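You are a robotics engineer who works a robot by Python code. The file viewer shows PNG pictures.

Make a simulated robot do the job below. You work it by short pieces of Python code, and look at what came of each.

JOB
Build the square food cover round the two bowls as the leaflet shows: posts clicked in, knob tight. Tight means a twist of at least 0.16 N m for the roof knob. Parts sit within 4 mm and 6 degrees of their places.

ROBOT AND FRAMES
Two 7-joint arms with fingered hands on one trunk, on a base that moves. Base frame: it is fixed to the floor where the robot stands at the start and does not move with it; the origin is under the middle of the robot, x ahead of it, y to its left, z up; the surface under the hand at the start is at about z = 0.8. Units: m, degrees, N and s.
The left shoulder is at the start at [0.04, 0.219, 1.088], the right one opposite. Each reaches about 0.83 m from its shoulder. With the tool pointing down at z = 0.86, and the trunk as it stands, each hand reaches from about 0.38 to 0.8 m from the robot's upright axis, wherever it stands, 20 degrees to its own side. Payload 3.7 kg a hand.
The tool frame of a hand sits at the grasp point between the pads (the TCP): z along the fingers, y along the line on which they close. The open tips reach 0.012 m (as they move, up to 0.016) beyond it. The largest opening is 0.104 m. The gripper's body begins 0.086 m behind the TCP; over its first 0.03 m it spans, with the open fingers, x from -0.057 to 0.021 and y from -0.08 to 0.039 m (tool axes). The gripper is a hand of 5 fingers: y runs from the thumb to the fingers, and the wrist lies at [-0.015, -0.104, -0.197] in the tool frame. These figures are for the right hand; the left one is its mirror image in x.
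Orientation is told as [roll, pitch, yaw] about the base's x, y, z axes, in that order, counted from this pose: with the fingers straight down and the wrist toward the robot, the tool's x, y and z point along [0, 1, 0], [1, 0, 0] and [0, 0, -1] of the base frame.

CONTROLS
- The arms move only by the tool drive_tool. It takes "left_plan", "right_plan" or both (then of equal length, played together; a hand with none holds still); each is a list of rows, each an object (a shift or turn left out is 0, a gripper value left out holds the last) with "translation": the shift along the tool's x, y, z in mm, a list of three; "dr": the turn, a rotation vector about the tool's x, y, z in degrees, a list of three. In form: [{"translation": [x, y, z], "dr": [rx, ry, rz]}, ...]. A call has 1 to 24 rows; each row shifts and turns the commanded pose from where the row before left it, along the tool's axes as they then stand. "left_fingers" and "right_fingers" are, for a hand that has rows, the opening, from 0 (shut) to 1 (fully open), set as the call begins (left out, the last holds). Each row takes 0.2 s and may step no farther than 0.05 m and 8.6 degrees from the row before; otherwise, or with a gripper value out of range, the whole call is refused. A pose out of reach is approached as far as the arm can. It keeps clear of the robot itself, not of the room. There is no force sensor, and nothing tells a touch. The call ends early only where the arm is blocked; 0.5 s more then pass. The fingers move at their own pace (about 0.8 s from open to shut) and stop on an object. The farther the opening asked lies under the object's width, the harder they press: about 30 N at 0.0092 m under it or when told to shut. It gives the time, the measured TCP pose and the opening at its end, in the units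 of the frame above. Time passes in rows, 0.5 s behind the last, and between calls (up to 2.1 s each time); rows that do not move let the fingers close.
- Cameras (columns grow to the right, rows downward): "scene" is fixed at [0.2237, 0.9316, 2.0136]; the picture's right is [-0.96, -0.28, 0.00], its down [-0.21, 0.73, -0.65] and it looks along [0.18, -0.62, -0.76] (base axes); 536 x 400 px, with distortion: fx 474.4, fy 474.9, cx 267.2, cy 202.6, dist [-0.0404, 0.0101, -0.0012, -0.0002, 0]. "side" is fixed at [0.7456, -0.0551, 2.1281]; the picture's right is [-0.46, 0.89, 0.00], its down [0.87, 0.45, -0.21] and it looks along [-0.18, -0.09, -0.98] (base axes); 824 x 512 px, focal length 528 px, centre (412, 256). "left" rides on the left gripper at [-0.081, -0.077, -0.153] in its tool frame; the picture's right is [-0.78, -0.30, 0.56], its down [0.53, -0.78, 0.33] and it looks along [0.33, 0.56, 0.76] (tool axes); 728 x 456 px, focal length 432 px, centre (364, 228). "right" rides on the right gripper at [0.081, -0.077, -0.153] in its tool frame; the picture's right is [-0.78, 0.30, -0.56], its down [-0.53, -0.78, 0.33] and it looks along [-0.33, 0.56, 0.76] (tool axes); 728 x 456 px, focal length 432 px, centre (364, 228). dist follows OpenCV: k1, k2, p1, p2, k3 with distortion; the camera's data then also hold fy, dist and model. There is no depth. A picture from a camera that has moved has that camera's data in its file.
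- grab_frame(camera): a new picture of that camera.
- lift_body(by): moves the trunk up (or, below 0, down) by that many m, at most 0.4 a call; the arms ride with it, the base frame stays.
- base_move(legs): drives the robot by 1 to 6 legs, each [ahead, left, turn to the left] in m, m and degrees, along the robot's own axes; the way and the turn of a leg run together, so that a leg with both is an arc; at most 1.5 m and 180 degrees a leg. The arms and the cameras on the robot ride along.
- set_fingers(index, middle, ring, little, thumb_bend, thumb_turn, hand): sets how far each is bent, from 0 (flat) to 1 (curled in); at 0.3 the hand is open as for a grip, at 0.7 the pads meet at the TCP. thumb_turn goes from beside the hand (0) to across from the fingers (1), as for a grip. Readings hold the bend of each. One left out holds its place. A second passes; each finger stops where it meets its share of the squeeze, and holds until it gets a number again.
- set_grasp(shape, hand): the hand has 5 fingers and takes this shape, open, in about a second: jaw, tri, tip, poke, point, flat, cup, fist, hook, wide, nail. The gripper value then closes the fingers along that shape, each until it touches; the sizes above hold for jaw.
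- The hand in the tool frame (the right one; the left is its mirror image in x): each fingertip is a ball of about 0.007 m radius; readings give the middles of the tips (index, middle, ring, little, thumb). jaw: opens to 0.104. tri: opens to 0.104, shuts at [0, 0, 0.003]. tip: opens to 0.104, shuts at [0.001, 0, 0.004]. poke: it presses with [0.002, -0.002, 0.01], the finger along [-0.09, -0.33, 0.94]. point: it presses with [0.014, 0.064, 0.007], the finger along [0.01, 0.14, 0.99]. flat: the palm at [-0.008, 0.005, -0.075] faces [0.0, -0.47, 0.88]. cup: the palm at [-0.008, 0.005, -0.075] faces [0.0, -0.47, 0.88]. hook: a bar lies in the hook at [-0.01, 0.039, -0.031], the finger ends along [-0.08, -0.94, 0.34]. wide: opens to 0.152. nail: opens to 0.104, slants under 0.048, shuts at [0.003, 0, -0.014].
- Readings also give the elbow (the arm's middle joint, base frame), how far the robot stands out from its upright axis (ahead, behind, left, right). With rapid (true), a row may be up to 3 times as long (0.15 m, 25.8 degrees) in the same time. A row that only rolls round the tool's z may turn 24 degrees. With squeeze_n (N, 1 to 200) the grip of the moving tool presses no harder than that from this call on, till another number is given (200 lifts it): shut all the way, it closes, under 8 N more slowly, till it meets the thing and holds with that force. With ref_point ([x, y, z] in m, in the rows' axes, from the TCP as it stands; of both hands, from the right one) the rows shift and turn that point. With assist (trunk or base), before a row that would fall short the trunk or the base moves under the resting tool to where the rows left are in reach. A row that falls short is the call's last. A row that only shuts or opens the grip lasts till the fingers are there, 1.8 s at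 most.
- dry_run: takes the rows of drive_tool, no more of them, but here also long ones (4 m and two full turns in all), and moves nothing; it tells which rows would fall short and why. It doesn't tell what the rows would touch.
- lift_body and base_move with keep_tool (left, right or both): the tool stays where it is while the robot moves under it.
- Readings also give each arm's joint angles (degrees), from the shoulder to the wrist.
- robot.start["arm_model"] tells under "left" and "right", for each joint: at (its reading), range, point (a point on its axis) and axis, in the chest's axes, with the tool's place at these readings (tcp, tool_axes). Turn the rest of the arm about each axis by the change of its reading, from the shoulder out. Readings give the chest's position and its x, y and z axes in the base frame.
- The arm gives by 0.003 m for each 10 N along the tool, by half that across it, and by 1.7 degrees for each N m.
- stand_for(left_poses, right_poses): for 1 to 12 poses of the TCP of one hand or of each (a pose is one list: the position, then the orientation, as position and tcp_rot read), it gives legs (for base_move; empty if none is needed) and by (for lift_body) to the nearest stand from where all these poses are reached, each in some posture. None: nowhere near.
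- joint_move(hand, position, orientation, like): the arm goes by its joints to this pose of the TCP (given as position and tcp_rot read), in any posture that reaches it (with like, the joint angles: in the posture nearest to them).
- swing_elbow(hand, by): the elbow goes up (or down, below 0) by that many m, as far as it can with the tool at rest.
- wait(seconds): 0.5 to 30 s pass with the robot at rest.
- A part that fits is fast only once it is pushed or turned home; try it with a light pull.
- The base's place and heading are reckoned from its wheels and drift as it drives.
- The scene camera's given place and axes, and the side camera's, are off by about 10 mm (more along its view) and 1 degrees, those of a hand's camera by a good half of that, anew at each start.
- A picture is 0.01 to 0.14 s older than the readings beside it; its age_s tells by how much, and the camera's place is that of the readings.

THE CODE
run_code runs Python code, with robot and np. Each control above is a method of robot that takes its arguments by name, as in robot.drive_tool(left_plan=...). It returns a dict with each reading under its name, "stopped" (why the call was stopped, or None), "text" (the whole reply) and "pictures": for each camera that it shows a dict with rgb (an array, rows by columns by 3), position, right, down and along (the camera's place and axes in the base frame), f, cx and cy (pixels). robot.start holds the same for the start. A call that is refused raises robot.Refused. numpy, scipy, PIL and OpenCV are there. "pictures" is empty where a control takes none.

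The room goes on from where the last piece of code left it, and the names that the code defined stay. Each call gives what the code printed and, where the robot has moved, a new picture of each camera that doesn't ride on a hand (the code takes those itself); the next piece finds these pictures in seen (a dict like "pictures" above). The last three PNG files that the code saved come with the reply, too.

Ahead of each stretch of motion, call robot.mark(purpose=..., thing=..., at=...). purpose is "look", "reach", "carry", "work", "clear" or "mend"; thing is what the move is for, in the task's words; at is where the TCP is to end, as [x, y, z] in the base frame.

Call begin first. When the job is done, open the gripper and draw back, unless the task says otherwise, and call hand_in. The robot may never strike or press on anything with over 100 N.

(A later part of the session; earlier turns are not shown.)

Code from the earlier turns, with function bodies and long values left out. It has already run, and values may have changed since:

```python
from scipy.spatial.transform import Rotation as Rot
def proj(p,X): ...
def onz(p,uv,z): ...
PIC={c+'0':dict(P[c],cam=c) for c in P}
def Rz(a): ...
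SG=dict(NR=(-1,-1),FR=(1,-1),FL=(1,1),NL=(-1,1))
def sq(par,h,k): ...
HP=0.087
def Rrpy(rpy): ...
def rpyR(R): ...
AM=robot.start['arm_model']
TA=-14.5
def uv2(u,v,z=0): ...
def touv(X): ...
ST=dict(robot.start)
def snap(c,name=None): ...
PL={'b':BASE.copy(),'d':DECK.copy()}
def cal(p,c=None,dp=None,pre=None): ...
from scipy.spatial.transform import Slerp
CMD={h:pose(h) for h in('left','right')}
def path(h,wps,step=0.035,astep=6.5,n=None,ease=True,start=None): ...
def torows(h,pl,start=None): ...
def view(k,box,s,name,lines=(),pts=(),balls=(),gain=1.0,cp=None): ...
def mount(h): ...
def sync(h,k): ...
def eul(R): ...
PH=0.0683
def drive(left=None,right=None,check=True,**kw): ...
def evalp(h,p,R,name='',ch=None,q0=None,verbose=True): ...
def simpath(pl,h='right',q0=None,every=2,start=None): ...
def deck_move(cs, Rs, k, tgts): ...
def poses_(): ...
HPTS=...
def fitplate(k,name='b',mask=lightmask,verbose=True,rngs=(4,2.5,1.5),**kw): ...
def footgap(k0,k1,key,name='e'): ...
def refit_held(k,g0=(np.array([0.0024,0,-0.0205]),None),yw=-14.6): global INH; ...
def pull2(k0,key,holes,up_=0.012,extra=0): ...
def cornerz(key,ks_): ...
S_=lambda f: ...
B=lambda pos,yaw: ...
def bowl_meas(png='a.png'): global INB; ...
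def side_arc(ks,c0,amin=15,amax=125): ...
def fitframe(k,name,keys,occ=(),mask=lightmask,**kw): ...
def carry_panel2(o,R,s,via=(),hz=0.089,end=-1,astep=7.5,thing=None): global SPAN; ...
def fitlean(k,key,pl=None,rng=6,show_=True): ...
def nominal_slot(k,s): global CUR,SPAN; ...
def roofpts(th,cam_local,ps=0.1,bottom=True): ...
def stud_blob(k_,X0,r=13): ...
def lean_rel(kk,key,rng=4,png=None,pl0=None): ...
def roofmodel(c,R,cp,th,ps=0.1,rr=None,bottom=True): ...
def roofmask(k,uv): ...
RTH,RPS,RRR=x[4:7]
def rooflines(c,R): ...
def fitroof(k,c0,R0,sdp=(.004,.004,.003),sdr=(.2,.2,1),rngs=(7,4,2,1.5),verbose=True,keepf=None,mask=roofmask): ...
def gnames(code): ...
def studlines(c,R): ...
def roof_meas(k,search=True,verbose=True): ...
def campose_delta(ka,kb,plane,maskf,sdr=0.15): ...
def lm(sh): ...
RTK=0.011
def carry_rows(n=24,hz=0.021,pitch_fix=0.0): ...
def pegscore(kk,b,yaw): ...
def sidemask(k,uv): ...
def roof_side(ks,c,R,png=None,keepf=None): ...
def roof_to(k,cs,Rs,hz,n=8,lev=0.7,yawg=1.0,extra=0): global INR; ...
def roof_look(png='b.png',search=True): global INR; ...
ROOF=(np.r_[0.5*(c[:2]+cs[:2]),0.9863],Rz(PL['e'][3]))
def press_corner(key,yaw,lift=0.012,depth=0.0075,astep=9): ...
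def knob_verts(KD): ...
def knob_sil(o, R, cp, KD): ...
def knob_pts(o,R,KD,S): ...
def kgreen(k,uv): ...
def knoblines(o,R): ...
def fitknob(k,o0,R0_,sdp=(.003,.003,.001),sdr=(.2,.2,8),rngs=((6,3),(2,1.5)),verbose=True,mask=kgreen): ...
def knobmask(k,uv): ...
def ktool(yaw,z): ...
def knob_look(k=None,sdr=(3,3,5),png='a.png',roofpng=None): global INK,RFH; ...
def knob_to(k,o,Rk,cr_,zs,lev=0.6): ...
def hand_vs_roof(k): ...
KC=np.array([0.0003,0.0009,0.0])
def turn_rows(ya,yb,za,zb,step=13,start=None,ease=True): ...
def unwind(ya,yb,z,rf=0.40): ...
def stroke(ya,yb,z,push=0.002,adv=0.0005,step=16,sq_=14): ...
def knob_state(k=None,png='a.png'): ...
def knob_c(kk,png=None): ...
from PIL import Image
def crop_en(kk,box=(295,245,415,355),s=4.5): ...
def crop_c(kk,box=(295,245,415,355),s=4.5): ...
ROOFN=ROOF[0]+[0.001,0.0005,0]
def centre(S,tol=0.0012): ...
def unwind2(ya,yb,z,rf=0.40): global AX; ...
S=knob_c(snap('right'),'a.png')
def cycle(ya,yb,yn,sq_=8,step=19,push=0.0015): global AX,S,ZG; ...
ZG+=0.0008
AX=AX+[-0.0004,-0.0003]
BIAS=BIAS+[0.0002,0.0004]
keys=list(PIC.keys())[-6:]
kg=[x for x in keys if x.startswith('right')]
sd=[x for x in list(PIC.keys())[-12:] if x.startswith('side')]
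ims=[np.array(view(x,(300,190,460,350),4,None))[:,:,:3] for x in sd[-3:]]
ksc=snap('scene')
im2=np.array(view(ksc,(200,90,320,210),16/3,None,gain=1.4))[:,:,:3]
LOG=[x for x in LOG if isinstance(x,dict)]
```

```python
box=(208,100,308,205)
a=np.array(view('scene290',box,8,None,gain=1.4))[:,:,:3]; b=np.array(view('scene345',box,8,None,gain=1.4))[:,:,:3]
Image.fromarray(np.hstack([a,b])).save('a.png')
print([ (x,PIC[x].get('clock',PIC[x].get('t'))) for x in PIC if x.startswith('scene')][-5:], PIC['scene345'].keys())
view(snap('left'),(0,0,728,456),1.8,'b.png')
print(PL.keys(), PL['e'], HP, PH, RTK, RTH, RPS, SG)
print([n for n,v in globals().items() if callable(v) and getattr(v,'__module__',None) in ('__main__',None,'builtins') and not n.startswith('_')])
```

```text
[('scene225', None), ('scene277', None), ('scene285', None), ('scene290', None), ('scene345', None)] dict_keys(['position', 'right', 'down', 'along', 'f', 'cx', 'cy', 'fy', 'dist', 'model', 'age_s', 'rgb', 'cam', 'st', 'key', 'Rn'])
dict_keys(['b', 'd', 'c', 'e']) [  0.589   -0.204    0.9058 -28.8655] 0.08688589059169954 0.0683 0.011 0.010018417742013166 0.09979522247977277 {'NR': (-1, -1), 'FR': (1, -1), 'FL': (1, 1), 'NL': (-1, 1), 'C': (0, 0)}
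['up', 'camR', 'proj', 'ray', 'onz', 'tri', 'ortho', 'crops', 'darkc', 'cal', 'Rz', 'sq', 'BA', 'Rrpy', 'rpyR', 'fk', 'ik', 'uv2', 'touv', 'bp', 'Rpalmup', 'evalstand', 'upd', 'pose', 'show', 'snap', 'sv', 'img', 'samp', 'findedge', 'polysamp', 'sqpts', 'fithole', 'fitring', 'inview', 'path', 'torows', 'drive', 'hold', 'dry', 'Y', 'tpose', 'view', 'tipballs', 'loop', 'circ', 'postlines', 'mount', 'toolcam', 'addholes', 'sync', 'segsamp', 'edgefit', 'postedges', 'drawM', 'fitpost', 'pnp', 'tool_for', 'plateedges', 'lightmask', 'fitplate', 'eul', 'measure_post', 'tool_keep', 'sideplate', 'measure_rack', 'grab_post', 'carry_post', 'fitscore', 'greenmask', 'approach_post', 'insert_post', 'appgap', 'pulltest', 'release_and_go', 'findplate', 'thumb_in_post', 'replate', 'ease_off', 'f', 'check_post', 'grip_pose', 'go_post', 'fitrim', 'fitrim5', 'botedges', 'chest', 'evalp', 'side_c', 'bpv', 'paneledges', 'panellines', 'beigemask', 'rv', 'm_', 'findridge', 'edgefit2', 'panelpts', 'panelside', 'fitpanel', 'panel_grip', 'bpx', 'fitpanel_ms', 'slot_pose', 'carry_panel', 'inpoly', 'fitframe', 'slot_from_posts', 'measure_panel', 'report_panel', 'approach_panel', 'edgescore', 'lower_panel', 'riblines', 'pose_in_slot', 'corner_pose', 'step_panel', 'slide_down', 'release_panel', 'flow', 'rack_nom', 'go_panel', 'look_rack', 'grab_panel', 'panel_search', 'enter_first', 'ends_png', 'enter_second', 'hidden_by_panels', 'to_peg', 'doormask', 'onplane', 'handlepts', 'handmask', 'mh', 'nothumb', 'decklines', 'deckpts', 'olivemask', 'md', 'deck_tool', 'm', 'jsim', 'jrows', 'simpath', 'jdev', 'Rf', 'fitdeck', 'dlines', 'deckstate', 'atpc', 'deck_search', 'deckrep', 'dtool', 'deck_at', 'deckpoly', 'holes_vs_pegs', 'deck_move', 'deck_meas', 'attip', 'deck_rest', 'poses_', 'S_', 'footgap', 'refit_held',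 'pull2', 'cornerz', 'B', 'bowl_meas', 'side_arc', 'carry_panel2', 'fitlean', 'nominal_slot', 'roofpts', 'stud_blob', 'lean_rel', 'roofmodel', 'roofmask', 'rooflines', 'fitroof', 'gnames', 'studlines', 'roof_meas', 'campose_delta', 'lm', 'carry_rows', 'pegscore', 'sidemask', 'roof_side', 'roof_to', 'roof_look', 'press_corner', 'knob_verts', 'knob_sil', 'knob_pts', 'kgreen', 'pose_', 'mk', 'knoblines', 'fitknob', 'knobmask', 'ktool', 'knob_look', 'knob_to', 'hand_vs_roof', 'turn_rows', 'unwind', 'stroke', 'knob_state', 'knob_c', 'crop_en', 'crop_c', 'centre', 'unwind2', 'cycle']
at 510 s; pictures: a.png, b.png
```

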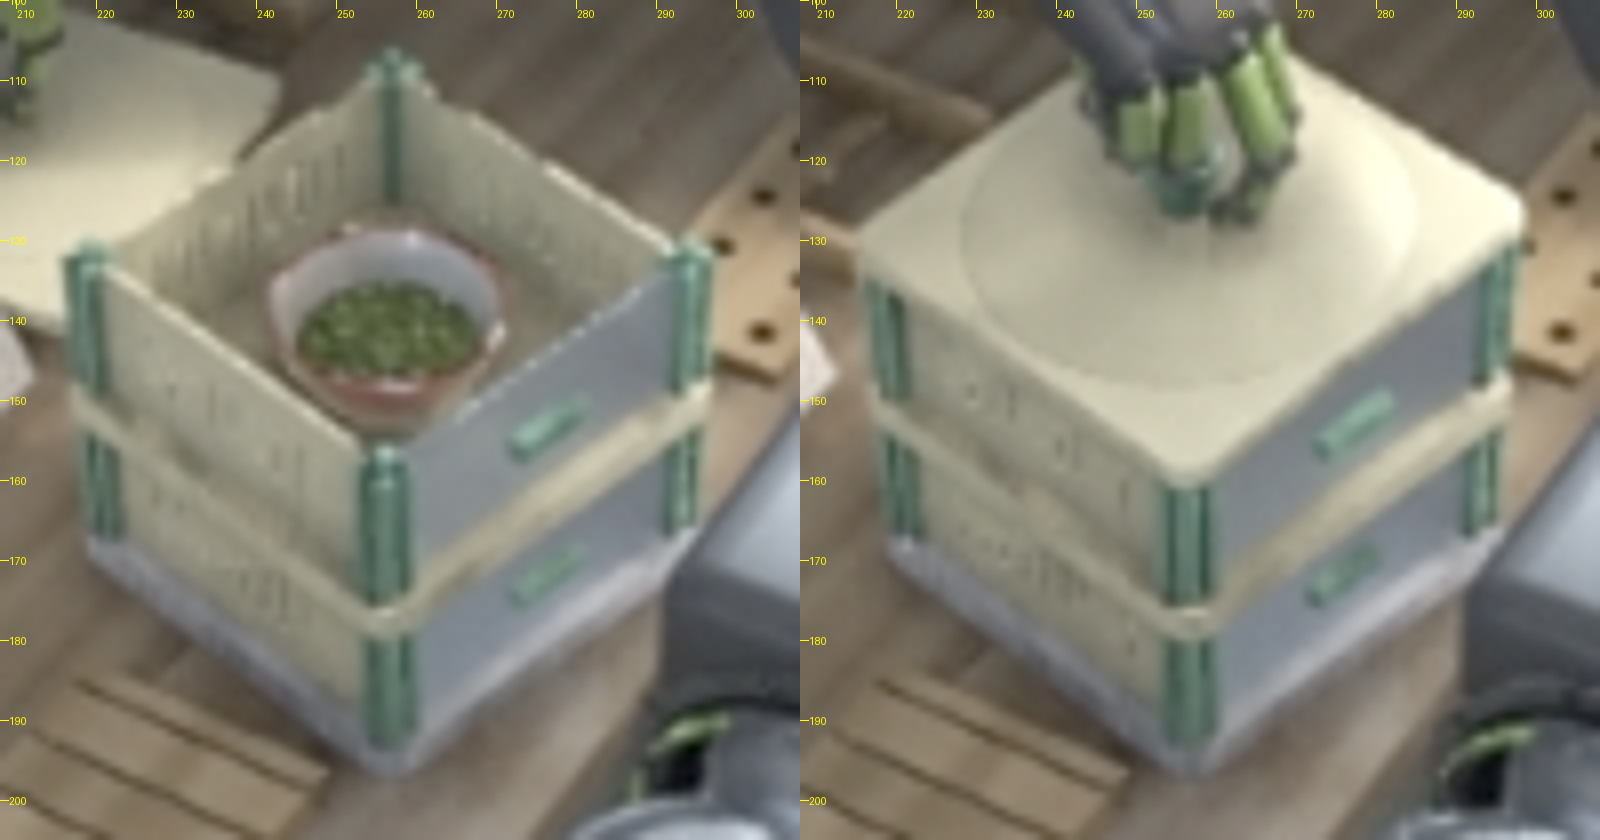

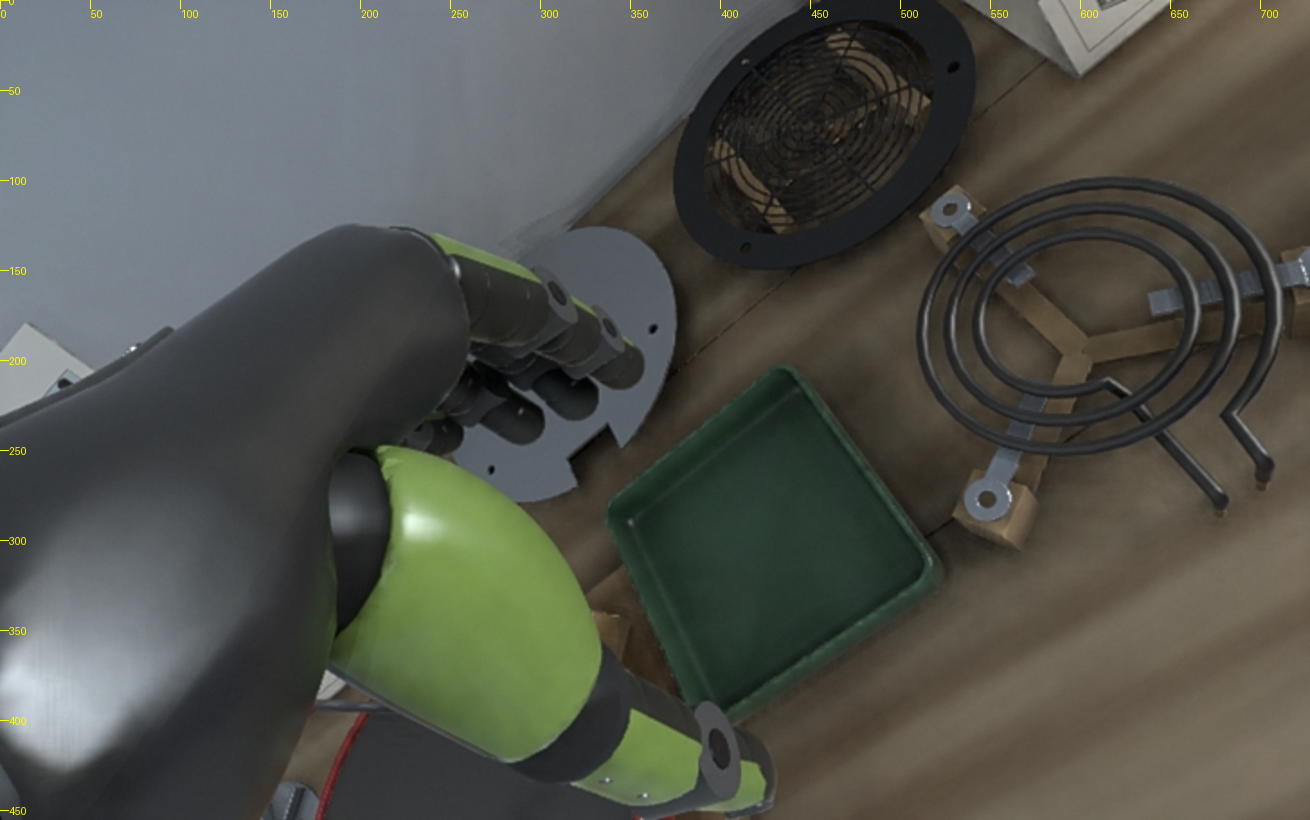

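```python
from scipy.ndimage import map_coordinates, gaussian_filter
from scipy.optimize import minimize
def shift_of(ka,kb,box,init=(0,0)):
    A=PIC[ka]['rgb'].astype(float); B=PIC[kb]['rgb'].astype(float)
    A=np.stack([gaussian_filter(A[:,:,c],0.5) for c in range(3)],2); B=np.stack([gaussian_filter(B[:,:,c],0.5) for c in range(3)],2)
    xs,ys=np.meshgrid(np.arange(box[0],box[2]+.1,0.5),np.arange(box[1],box[3]+.1,0.5))
    a=np.stack([map_coordinates(A[:,:,c],[ys,xs],order=3) for c in range(3)],-1); a=a-a.mean((0,1))
    def f(d):
        b=np.stack([map_coordinates(B[int(box[1])-12:int(box[3])+12,int(box[0])-12:int(box[2])+12,c],[ys+d[1]-int(box[1])+12,xs+d[0]-int(box[0])+12],order=3) for c in range(3)],-1); b=b-b.mean((0,1))
        return -(a*b).sum()/np.sqrt((a*a).sum()*(b*b).sum())
    r=minimize(f,np.array(init,float),method='Nelder-Mead',options=dict(xatol=.01,fatol=1e-6,initial_simplex=np.array(init,float)+np.array([[0,0],[.7,0],[0,-.7]]))); return r.x.round(2),round(-r.fun,3)
for nm,bx in dict(t1handle=(269,167,282,177),t2handle=(270,148,283,158),NRdeck=(290,144,296,155),NRt1post=(289,156,295,163),NRbase=(287,162,295,170),NRt2post=(290,137,296,145),NLdeck=(250,172,262,184),NLt2=(250,163,262,172),NLbase=(250,188,262,199),FLdeck=(216,146,226,157),FLt2=(215,138,225,146),FLbase=(217,162,227,172),deckmid=(268,160,280,168),rack=(232,183,250,195)).items():
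    print(nm,shift_of('scene290','scene345',bx))
cp=cal(PIC['scene345']); X=np.r_[sq(PL['e'],HP,'NR')]
Q_=Rz(PL['e'][3])
for nm,dv in (('up10',[0,0,.01]),('left10',Q_@[0,.01,0]),('far10',Q_@[.01,0,0])): print(nm,(proj(cp,np.array([X+dv]))-proj(cp,np.array([X]))).round(2))
print(X,proj(cp,np.array([X])))
print({k:v for k,v in PL.items()})
```

```text
t1handle (array([ 0.05, -0.08]), np.float64(0.972))
t2handle (array([ 0.9 , -0.11]), np.float64(0.881))
NRdeck (array([ 0.19, -0.59]), np.float64(0.956))
NRt1post (array([ 0.  , -0.06]), np.float64(0.966))
NRbase (array([0.31, 0.25]), np.float64(0.962))
NRt2post (array([ 0.58, -1.34]), np.float64(0.874))
NLdeck (array([0.2 , 0.28]), np.float64(0.952))
NLt2 (array([0.44, 0.98]), np.float64(0.958))
NLbase (array([-0.12, -0.06]), np.float64(0.981))
FLdeck (array([-0.08,  0.19]), np.float64(0.957))
FLt2 (array([0.58, 1.24]), np.float64(0.764))
FLbase (array([-0.06, -0.08]), np.float64(0.962))
deckmid (array([ 1.21, -0.24]), np.float64(0.985))
rack (array([-0.09, -0.05]), np.float64(0.995))
up10 [[ 0.13 -2.18]]
left10 [[-2.01  1.43]]
far10 [[-2.15 -1.42]]
[ 0.4709 -0.2381  0.9058] [[292.6435 147.4498]]
{'b': array([  0.5909,  -0.1909,   0.8203, -24.75  ]), 'd': array([  0.7914,  -0.6116,   0.841 , -16.46  ]), 'c': array([  0.5888,  -0.2039,   0.82  , -28.6739]), 'e': array([  0.589 ,  -0.204 ,   0.9058, -28.8655])}
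at 510 s; pictures: none, as the robot has not moved
```

```python
cs=cal(PIC['side344'])
for px in [(311,168),(358,209),(337,232),(289,189),(385,213),(450,270),(296,138)]:
    try: print(px,np.round(touv(onz(cs,px,0.83 if px[0]<360 and px[1]>150 else 0.81)),3))
    except Exception as e: print(e)
print(ST['chest position'],np.round(touv(np.array(ST['chest position'])),3),ST['stands out'],AM['right']['range'])
```

```text
(311, 168) [ 0.527 -0.392  0.83 ]
(358, 209) [ 0.528 -0.226  0.83 ]
(337, 232) [ 0.608 -0.225  0.83 ]
(289, 189) [ 0.606 -0.395  0.83 ]
(385, 213) [ 0.487 -0.172  0.81 ]
(450, 270) [0.49  0.052 0.81 ]
(296, 138) [ 0.488 -0.488  0.81 ]
[0.256, 0.0918, 1.1668] [0.225 0.153 1.167] [0.568, 0.341, 0.597, 0.475] [[-66.0, 170.0], [-23.0, 147.0], [-147.0, 147.0], [2.0, 144.0], [-164.0, 164.0], [-115.0, 115.0], [-172.0, 172.0]]
at 510 s; pictures: none, as the robot has not moved
```

```python
sync('right','right343')
TC=PL['e'][:3].copy(); TR=Rz(PL['e'][3])
def T_(x,y,z): return np.r_[(TC+TR@[x,y,0])[:2],z]
print(HPTS)
HB=np.array([[x,y,z] for x in (-0.058,0.024) for y in (-0.05,0.05) for z in (-0.129,-0.06)]+[[x,y,0.011] for x in (-0.02,0.016) for y in (-0.04,0.04)]+[[0.081+a,-0.077+b,-0.153+c] for a,b,c in 0.025*np.vstack([np.eye(3),-np.eye(3)])]+[[-0.015+a,-0.104+b,-0.197+c] for a,b,c in 0.055*np.vstack([np.eye(3),-np.eye(3)])])
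def clear_(h,p,R):
    P=p+(HB*([1,1,1] if h=='right' else [-1,1,1]))@R.T; L=(P-TC)@TR; U=P@Rz(-TA).T
    dt=np.linalg.norm(np.clip(np.c_[np.abs(L[:,:2])-0.102,P[:,2]-1.005],0,None),axis=1).min()
    dk=np.linalg.norm(np.clip(np.c_[np.linalg.norm(L[:,:2],axis=1)-0.02,P[:,2]-1.036],0,None),axis=1).min()
    dtab=np.linalg.norm(np.clip(np.c_[0.485-U[:,0],P[:,2]-0.835],0,None),axis=1).min()
    return min(dt,dk),dtab,(U[:,1]+0.4585).min()
def camproj(h,p,R,X):
    t,M=mount(h); Xc=((X-p)@R-t)@M.T; return np.c_[364+432*Xc[:,0]/Xc[:,2],228+432*Xc[:,1]/Xc[:,2]],Xc[:,2]
def freeimg(h,px):
    # margin in px from hand and border
    x,y=px.T
    if h=='left': x=728-x
    hand=np.maximum.reduce([315-x,130-y,np.minimum(360-x,200-y)]); bord=np.minimum.reduce([x,728-x,y,456-y]); return np.minimum(hand,bord)
KP=np.array([T_(a*HP,b*HP,z) for a,b in ((-1,-1),(1,-1),(-1,1)) for z in (0.885,0.995)])
rng=np.random.default_rng(0); c_=[]
t,M=mount('right')
for it in range(60000):
    az=np.radians(rng.uniform(205,262)); d=rng.uniform(0.24,0.38); C=T_(d*np.cos(az),d*np.sin(az),rng.uniform(0.95,1.02))
    R=Rrpy([rng.uniform(-45,45),rng.uniform(-60,30),rng.uniform(-30,110)]); p=C-R@t
    px,z=camproj('right',p,R,KP)
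    if z.min()<0.05: continue
    m=freeimg('right',px).min()
    if m<10: continue
    cl=clear_('right',p,R)
    if cl[0]<0.035 or cl[1]<0.03 or cl[2]<0.03: continue
    c_.append((np.degrees(az),d,C[2],m,p,R,cl))
print(len(c_))
c_.sort(key=lambda c:abs(c[0]-235)/20+c[1]/0.05+abs(c[2]-0.975)/0.02+np.degrees(np.arccos(-c[5][2,2]))/20)
good=[]
for c in c_[:40]:
    q,e,m=evalp('right',c[4],c[5],verbose=False)
    if e<0.001 and m>12: good.append((c,q,m)); print(round(c[0]),round(c[1],3),round(c[2],3),round(c[3]),touv(c[4]).round(3),np.round(rpyR(c[5])),np.round(c[6],3),'margin',round(m),q.round())
```

```text
[[ 0.     0.045  0.01 ]
 [ 0.    -0.045  0.01 ]
 [ 0.081 -0.077 -0.153]
 [-0.05   0.04  -0.04 ]
 [-0.057  0.039 -0.115]
 [-0.015 -0.104 -0.197]]
0
at 510 s; pictures: none, as the robot has not moved
```

```python
def search_look(h,KP,azr,dr,zr,N=40000,pxr=((90,450),(50,300)),seed=0):
    rng=np.random.default_rng(seed); t,M=mount(h); out=[]; G=KP.mean(0)
    for it in range(N):
        az=np.radians(rng.uniform(*azr)); d=rng.uniform(*dr); C=T_(d*np.cos(az),d*np.sin(az),rng.uniform(*zr))
        x,y=rng.uniform(*pxr[0]),rng.uniform(*pxr[1])
        if h=='left': x=728-x
        a=M.T@np.array([(x-364)/432,(y-228)/432,1]); a/=np.linalg.norm(a); b=(G-C)/np.linalg.norm(G-C)
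        ax=np.cross(a,b); R=Rot.from_rotvec(b*rng.uniform(-np.pi,np.pi)).as_matrix()@Rot.from_rotvec(ax/np.linalg.norm(ax)*np.arccos(a@b)).as_matrix()
        if R[2,2]>-0.35: continue
        p=C-R@t; px,z=camproj(h,p,R,KP); m=freeimg(h,px).min()
        if m<5: continue
        cl=clear_(h,p,R)
        if cl[0]<0.035 or cl[1]<0.025 or cl[2]<0.03: continue
        out.append((np.degrees(az),d,C[2],m,p,R,cl))
    return out
KP=np.array([T_(a*HP,b*HP,z) for a,b in ((-1,-1),(1,-1),(-1,0.2)) for z in (0.885,0.995)])
c_=search_look('right',KP,(205,262),(0.24,0.40),(0.95,1.03),N=60000); print(len(c_))
c_.sort(key=lambda c:abs(c[0]-235)/20+c[1]/0.05+abs(c[2]-0.975)/0.02+np.degrees(np.arccos(-c[5][2,2]))/20)
good=[]
for c in c_[:60]:
    q,e,m=evalp('right',c[4],c[5],verbose=False)
    if e<0.001 and m>8: good.append((c,q,m)); print(len(good)-1,round(c[0]),round(c[1],3),round(c[2],3),round(c[3]),touv(c[4]).round(3),np.round(rpyR(c[5])),np.round(c[6],3),'margin',round(m),q.round())
```

```text
162
0 231 0.349 1.008 9 [ 0.495 -0.226  0.901] [ 37. -31. -12.] [0.072 0.031 0.053] margin 9 [ 114.  138. -134.  115.  148.  -42.  -66.]
1 222 0.366 0.969 10 [ 0.46  -0.183  0.882] [ 65. -27. -41.] [0.057 0.045 0.123] margin 27 [  27.   96. -115.  116. -110.  -79. -145.]
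2 217 0.395 0.978 21 [ 0.421 -0.197  0.883] [ 55. -30. -41.] [0.082 0.054 0.123] margin 15 [  23.   99. -120.  120. -108.  -84. -157.]
3 237 0.372 1.005 11 [ 0.508 -0.207  1.04 ] [-58. -36.  84.] [0.057 0.166 0.032] margin 9 [ 130.  138. -119.  118.  150.  -72. -120.]
4 220 0.325 1.026 10 [ 0.474 -0.175  0.907] [ 51. -22. -35.] [0.041 0.053 0.143] margin 13 [  46.  112. -120.  131. -108.  -49. -149.]
5 219 0.396 0.995 11 [ 0.424 -0.209  0.898] [ 52. -30. -38.] [0.089 0.067 0.113] margin 18 [  29.  106. -121.  122. -111.  -78. -154.]
at 510 s; pictures: none, as the robot has not moved
```

```python
KP=np.array([T_(a*HP,b*HP,z) for a,b in ((-1,-1),(1,-1)) for z in (0.87,1.0)])
c_=search_look('right',KP,(255,330),(0.24,0.38),(0.95,1.02),N=40000); print(len(c_))
Rnow=CMD['right'][1]
c_.sort(key=lambda c:abs(c[0]-285)/30+c[1]/0.04+abs(c[2]-0.98)/0.015+np.degrees(Rot.from_matrix(Rnow.T@c[5]).magnitude())/25)
goodR=[]
for c in c_[:40]:
    q,e,m=evalp('right',c[4],c[5],verbose=False)
    if e<0.001 and m>12: goodR.append((c,q,m)); print(len(goodR)-1,round(c[0]),round(c[1],3),round(c[2],3),round(c[3]),touv(c[4]).round(3),np.round(rpyR(c[5])),np.round(c[6],3),'margin',round(m),q.round())
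KP=np.array([T_(a*HP,b*HP,z) for a,b in ((-1,-1),(-1,1)) for z in (0.87,1.0)])
c_=search_look('left',KP,(125,170),(0.24,0.40),(0.95,1.03),N=40000); print(len(c_))
Rl=CMD['left'][1]
c_.sort(key=lambda c:abs(c[0]-150)/15+c[1]/0.04+abs(c[2]-0.98)/0.02+np.degrees(Rot.from_matrix(Rl.T@c[5]).magnitude())/25)
goodL=[]
for c in c_[:40]:
    q,e,m=evalp('left',c[4],c[5],verbose=False)
    if e<0.001 and m>12: goodL.append((c,q,m)); print(len(goodL)-1,round(c[0]),round(c[1],3),round(c[2],3),round(c[3]),touv(c[4]).round(3),np.round(rpyR(c[5])),np.round(c[6],3),'margin',round(m),q.round())
```

```text
93
300
0 146 0.372 0.982 6 [0.525 0.135 0.917] [-64. -37. -11.] [0.046 0.031 0.575] margin 13 [  7.  46. -68. 131. 102.  31. -35.]
1 137 0.366 0.982 51 [0.554 0.14  0.91 ] [-34. -44. -51.] [0.036 0.033 0.565] margin 17 [  56.   54. -103.  127.  104.   23.  -29.]
2 128 0.331 0.976 17 [0.605 0.119 0.914] [-57. -41. -35.] [0.037 0.033 0.552] margin 32 [ 45.  46. -87. 112.  72.  20.  17.]
3 143 0.388 0.978 32 [0.523 0.149 0.913] [-54. -42. -26.] [0.052 0.034 0.584] margin 13 [ 16.  53. -73. 131.  97.  24. -29.]
4 137 0.375 0.978 24 [0.572 0.165 0.929] [-18. -51. -57.] [0.063 0.053 0.589] margin 13 [  58.   57. -104.  131.  107.   29.  -43.]
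5 130 0.338 0.975 16 [0.612 0.129 0.94 ] [-14. -54. -69.] [0.037 0.063 0.554] margin 25 [ 45.  49. -80. 119.  69.  10.  -7.]
6 139 0.381 0.983 16 [0.534 0.147 0.908] [-17. -42. -68.] [0.036 0.034 0.568] margin 12 [ 25.  54. -64. 132.  35. -10.  23.]
7 137 0.385 0.979 31 [0.54  0.156 0.903] [-29. -42. -56.] [0.047 0.027 0.58 ] margin 15 [ 21.  55. -62. 129.  34.  -3.  30.]
8 142 0.374 0.965 35 [0.547 0.151 0.909] [-43. -47. -33.] [0.054 0.03  0.584] margin 15 [ 40.  54. -96. 129. 102.  37. -35.]
9 132 0.365 0.979 19 [0.583 0.148 0.922] [-62. -41. -27.] [0.064 0.037 0.585] margin 25 [ 37.  52. -84. 119.  77.  25.   9.]
10 140 0.381 0.989 27 [0.536 0.15  0.919] [-63. -36. -19.] [0.059 0.035 0.59 ] margin 14 [ 30.  54. -87. 130. 100.  34. -19.]
11 132 0.373 0.978 48 [0.561 0.143 0.916] [-49. -44. -44.] [0.045 0.037 0.573] margin 24 [ 37.  53. -80. 120.  53.  15.  26.]
12 138 0.399 0.984 5 [0.546 0.183 0.918] [-50. -43. -27.] [0.087 0.039 0.618] margin 12 [ 19.  60. -72. 132.  96.  24. -25.]
13 138 0.393 0.983 47 [0.538 0.154 0.931] [-32. -50. -53.] [0.048 0.053 0.581] margin 14 [ 36.  58. -82. 130.  86.  16. -21.]
14 136 0.372 0.995 17 [0.574 0.164 0.936] [-33. -48. -45.] [0.067 0.058 0.591] margin 14 [  56.   58. -102.  130.  108.   29.  -33.]
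at 510 s; pictures: none, as the robot has not moved
```

```python
kl=snap('left'); sync('left',kl)
for idx in (8,13,11,9,1):
    c=goodL[idx][0]; p,R=c[4]+uv2(0,0.008,0.008),c[5]
    pl=path('left',[(0.5*(CMD['left'][0]+p)+[0,0,0.02],Slerp([0,1],Rot.from_matrix([CMD['left'][1],R]))(0.55).as_matrix()),(p,R)],step=0.045,astep=7.5)
    d=robot.dry_run(left_plan=torows('left',pl)); print(idx,len(pl),d['text'][:200].split('\n')[0],np.round(min(clear_('left',a,b)[0] for a,b in pl),3),np.round(min(clear_('left',a,b)[1] for a,b in pl),3))
    print(camproj('left',p,R,np.array([T_(a*HP,b*HP,z) for a,b in ((-1,-1),(-1,1),(1,1)) for z in (0.82,0.905,1.0)]))[0].round().tolist())
    simpath(pl,'left',every=4)
```

```text
8 12 every row is in reach 0.062 0.038
[[701.0, 335.0], [695.0, 223.0], [689.0, 89.0], [512.0, 408.0], [497.0, 273.0], [480.0, 110.0], [394.0, 328.0], [383.0, 244.0], [369.0, 145.0]]
0 e 0.0 [ 91  96 -79 115  90 -62  12] tcp [0.631 0.576 1.036] minz 1.025 cam [0.537 0.516 1.19 ] wrist [0.52 0.62 1.23] elbow [0.25 0.69 1.17]
4 e 0.0 [ 86 101 -95 138  81 -22  25] tcp [0.597 0.407 1.005] minz 0.979 cam [0.461 0.424 1.136] wrist [0.46 0.53 1.13] elbow [0.22 0.69 1.17]
8 e 0.0 [  79   73 -124  142  -61  -33  146] tcp [0.564 0.245 0.954] minz 0.919 cam [0.412 0.317 1.04 ] wrist [0.44 0.42 1.01] elbow [0.36 0.67 1.14]
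11 e 0.0 [  63   52 -121  131  -76  -50  150] tcp [0.547 0.159 0.917] minz 0.879 cam [0.394 0.256 0.973] wrist [0.43 0.35 0.93] elbow [0.44 0.61 1.06]
13 12 every row is in reach 0.056 0.061
[[624.0, 314.0], [604.0, 220.0], [579.0, 111.0], [494.0, 414.0], [463.0, 294.0], [425.0, 150.0], [360.0, 361.0], [337.0, 281.0], [310.0, 188.0]]
0 e 0.0 [ 92  96 -79 114  91 -63  10] tcp [0.631 0.577 1.038] minz 1.026 cam [0.536 0.518 1.191] wrist [0.53 0.62 1.23] elbow [0.25 0.69 1.17]
4 e 0.0 [ 88 101 -93 134 101 -27   2] tcp [0.594 0.415 1.016] minz 0.99 cam [0.46  0.44  1.146] wrist [0.48 0.55 1.15] elbow [0.22 0.69 1.17]
8 e 0.0 [  77   80 -112  140  104   14  -20] tcp [0.558 0.251 0.973] minz 0.938 cam [0.416 0.345 1.057] wrist [0.46 0.44 1.04] elbow [0.33 0.68 1.14]
11 e 0.0 [  65   59 -113  132   91   31  -20] tcp [0.538 0.162 0.939] minz 0.899 cam [0.403 0.285 0.991] wrist [0.46 0.37 0.96] elbow [0.42 0.64 1.08]
11 12 every row is in reach 0.053 0.045
[[600.0, 345.0], [604.0, 249.0], [609.0, 134.0], [468.0, 423.0], [467.0, 293.0], [466.0, 132.0], [324.0, 340.0], [318.0, 253.0], [312.0, 148.0]]
0 e 0.0 [ 91  96 -79 114  91 -63  10] tcp [0.632 0.577 1.037] minz 1.026 cam [0.539 0.519 1.192] wrist [0.53 0.62 1.23] elbow [0.25 0.69 1.17]
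4 e 0.0 [ 87  98 -92 130 108 -29   1] tcp [0.604 0.411 1.009] minz 0.987 cam [0.482 0.446 1.149] wrist [0.5  0.55 1.14] elbow [0.24 0.69 1.17]
8 e 0.1 [ 26  72 -55 132 143  -4 -52] tcp [0.576 0.242 0.961] minz 0.929 cam [0.453 0.35  1.055] wrist [0.5  0.44 1.02] elbow [0.32 0.67 1.07]
11 e 0.0 [ 12  47 -48 121 138 -13 -66] tcp [0.561 0.151 0.924] minz 0.888 cam [0.446 0.288 0.986] wrist [0.5  0.37 0.94] elbow [0.32 0.6  0.95]
9 12 every row is in reach 0.072 0.045
[[658.0, 427.0], [681.0, 322.0], [709.0, 196.0], [495.0, 481.0], [519.0, 341.0], [548.0, 171.0], [358.0, 355.0], [369.0, 266.0], [382.0, 161.0]]
0 e 0.0 [ 91  95 -79 114  91 -63  11] tcp [0.633 0.578 1.037] minz 1.026 cam [0.541 0.519 1.193] wrist [0.53 0.62 1.23] elbow [0.25 0.69 1.17]
4 e 0.0 [ 86  98 -92 130 103 -26  10] tcp [0.614 0.416 1.012] minz 0.99 cam [0.491 0.447 1.153] wrist [0.5  0.55 1.14] elbow [0.24 0.69 1.17]
8 e 0.0 [  69   75 -105  132   97   19    4] tcp [0.594 0.249 0.966] minz 0.936 cam [0.462 0.349 1.059] wrist [0.49 0.44 1.01] elbow [0.35 0.68 1.12]
11 e 0.0 [  57   53 -107  121   86   37    7] tcp [0.583 0.156 0.93 ] minz 0.897 cam [0.454 0.283 0.987] wrist [0.49 0.36 0.92] elbow [0.43 0.62 1.05]
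1 12 every row is in reach 0.044 0.041
[[625.0, 286.0], [615.0, 188.0], [603.0, 64.0], [486.0, 386.0], [463.0, 260.0], [433.0, 98.0], [346.0, 321.0], [326.0, 238.0], [300.0, 136.0]]
0 e 0.0 [ 91  96 -79 115  91 -63  11] tcp [0.631 0.575 1.036] minz 1.025 cam [0.538 0.516 1.19 ] wrist [0.53 0.62 1.23] elbow [0.25 0.69 1.17]
4 e 0.0 [ 86  97 -91 134  95 -28  10] tcp [0.6   0.402 1.005] minz 0.982 cam [0.471 0.427 1.142] wrist [0.49 0.54 1.14] elbow [0.24 0.69 1.17]
8 e 0.1 [ 30  72 -59 138  20  -9  64] tcp [0.569 0.235 0.955] minz 0.922 cam [0.435 0.326 1.053] wrist [0.48 0.42 1.03] elbow [0.33 0.67 1.07]
11 e 0.0 [ 21  52 -61 128  10  -3  57] tcp [0.554 0.148 0.918] minz 0.881 cam [0.425 0.267 0.99 ] wrist [0.48 0.35 0.96] elbow [0.34 0.61 0.98]
at 510 s; pictures: scene, side
```

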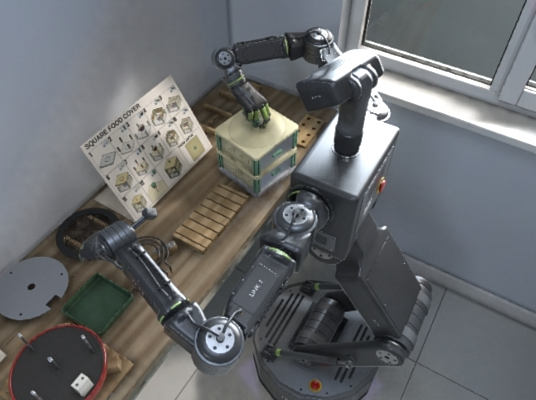

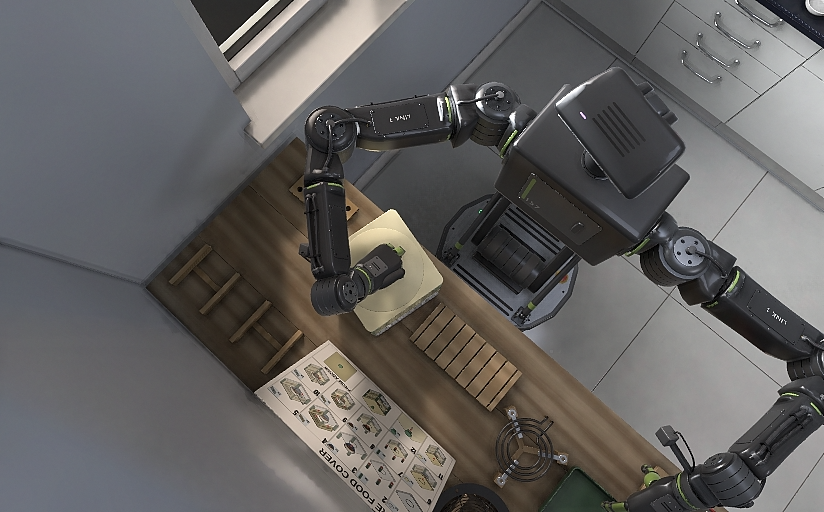

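```python
c=goodL[13][0]; p,R=c[4]+uv2(0,0.008,0.004),c[5]
pl=path('left',[(0.5*(CMD['left'][0]+p)+[0,0,0.02],Slerp([0,1],Rot.from_matrix([CMD['left'][1],R]))(0.55).as_matrix()),(p,R)],step=0.04,astep=6.5)
robot.mark(purpose='mend',thing='roof',at=[float(x) for x in p])
drive(left=pl,lf=0.25)
kl=snap('left'); print(kl)
view(kl,(290,80,650,440),3.6,'a.png',gain=1.3); view(kl,(0,0,728,456),1.8,'b.png');
```

```text
left 13 rows; meas-cmd mm [0.5 1.  0.8] deg [-0.25  0.04 -0.2 ] gap 0.0385 elbow [0.41  0.636 1.08 ]
left348
at 514 s; pictures: scene, side, a.png, b.png
```

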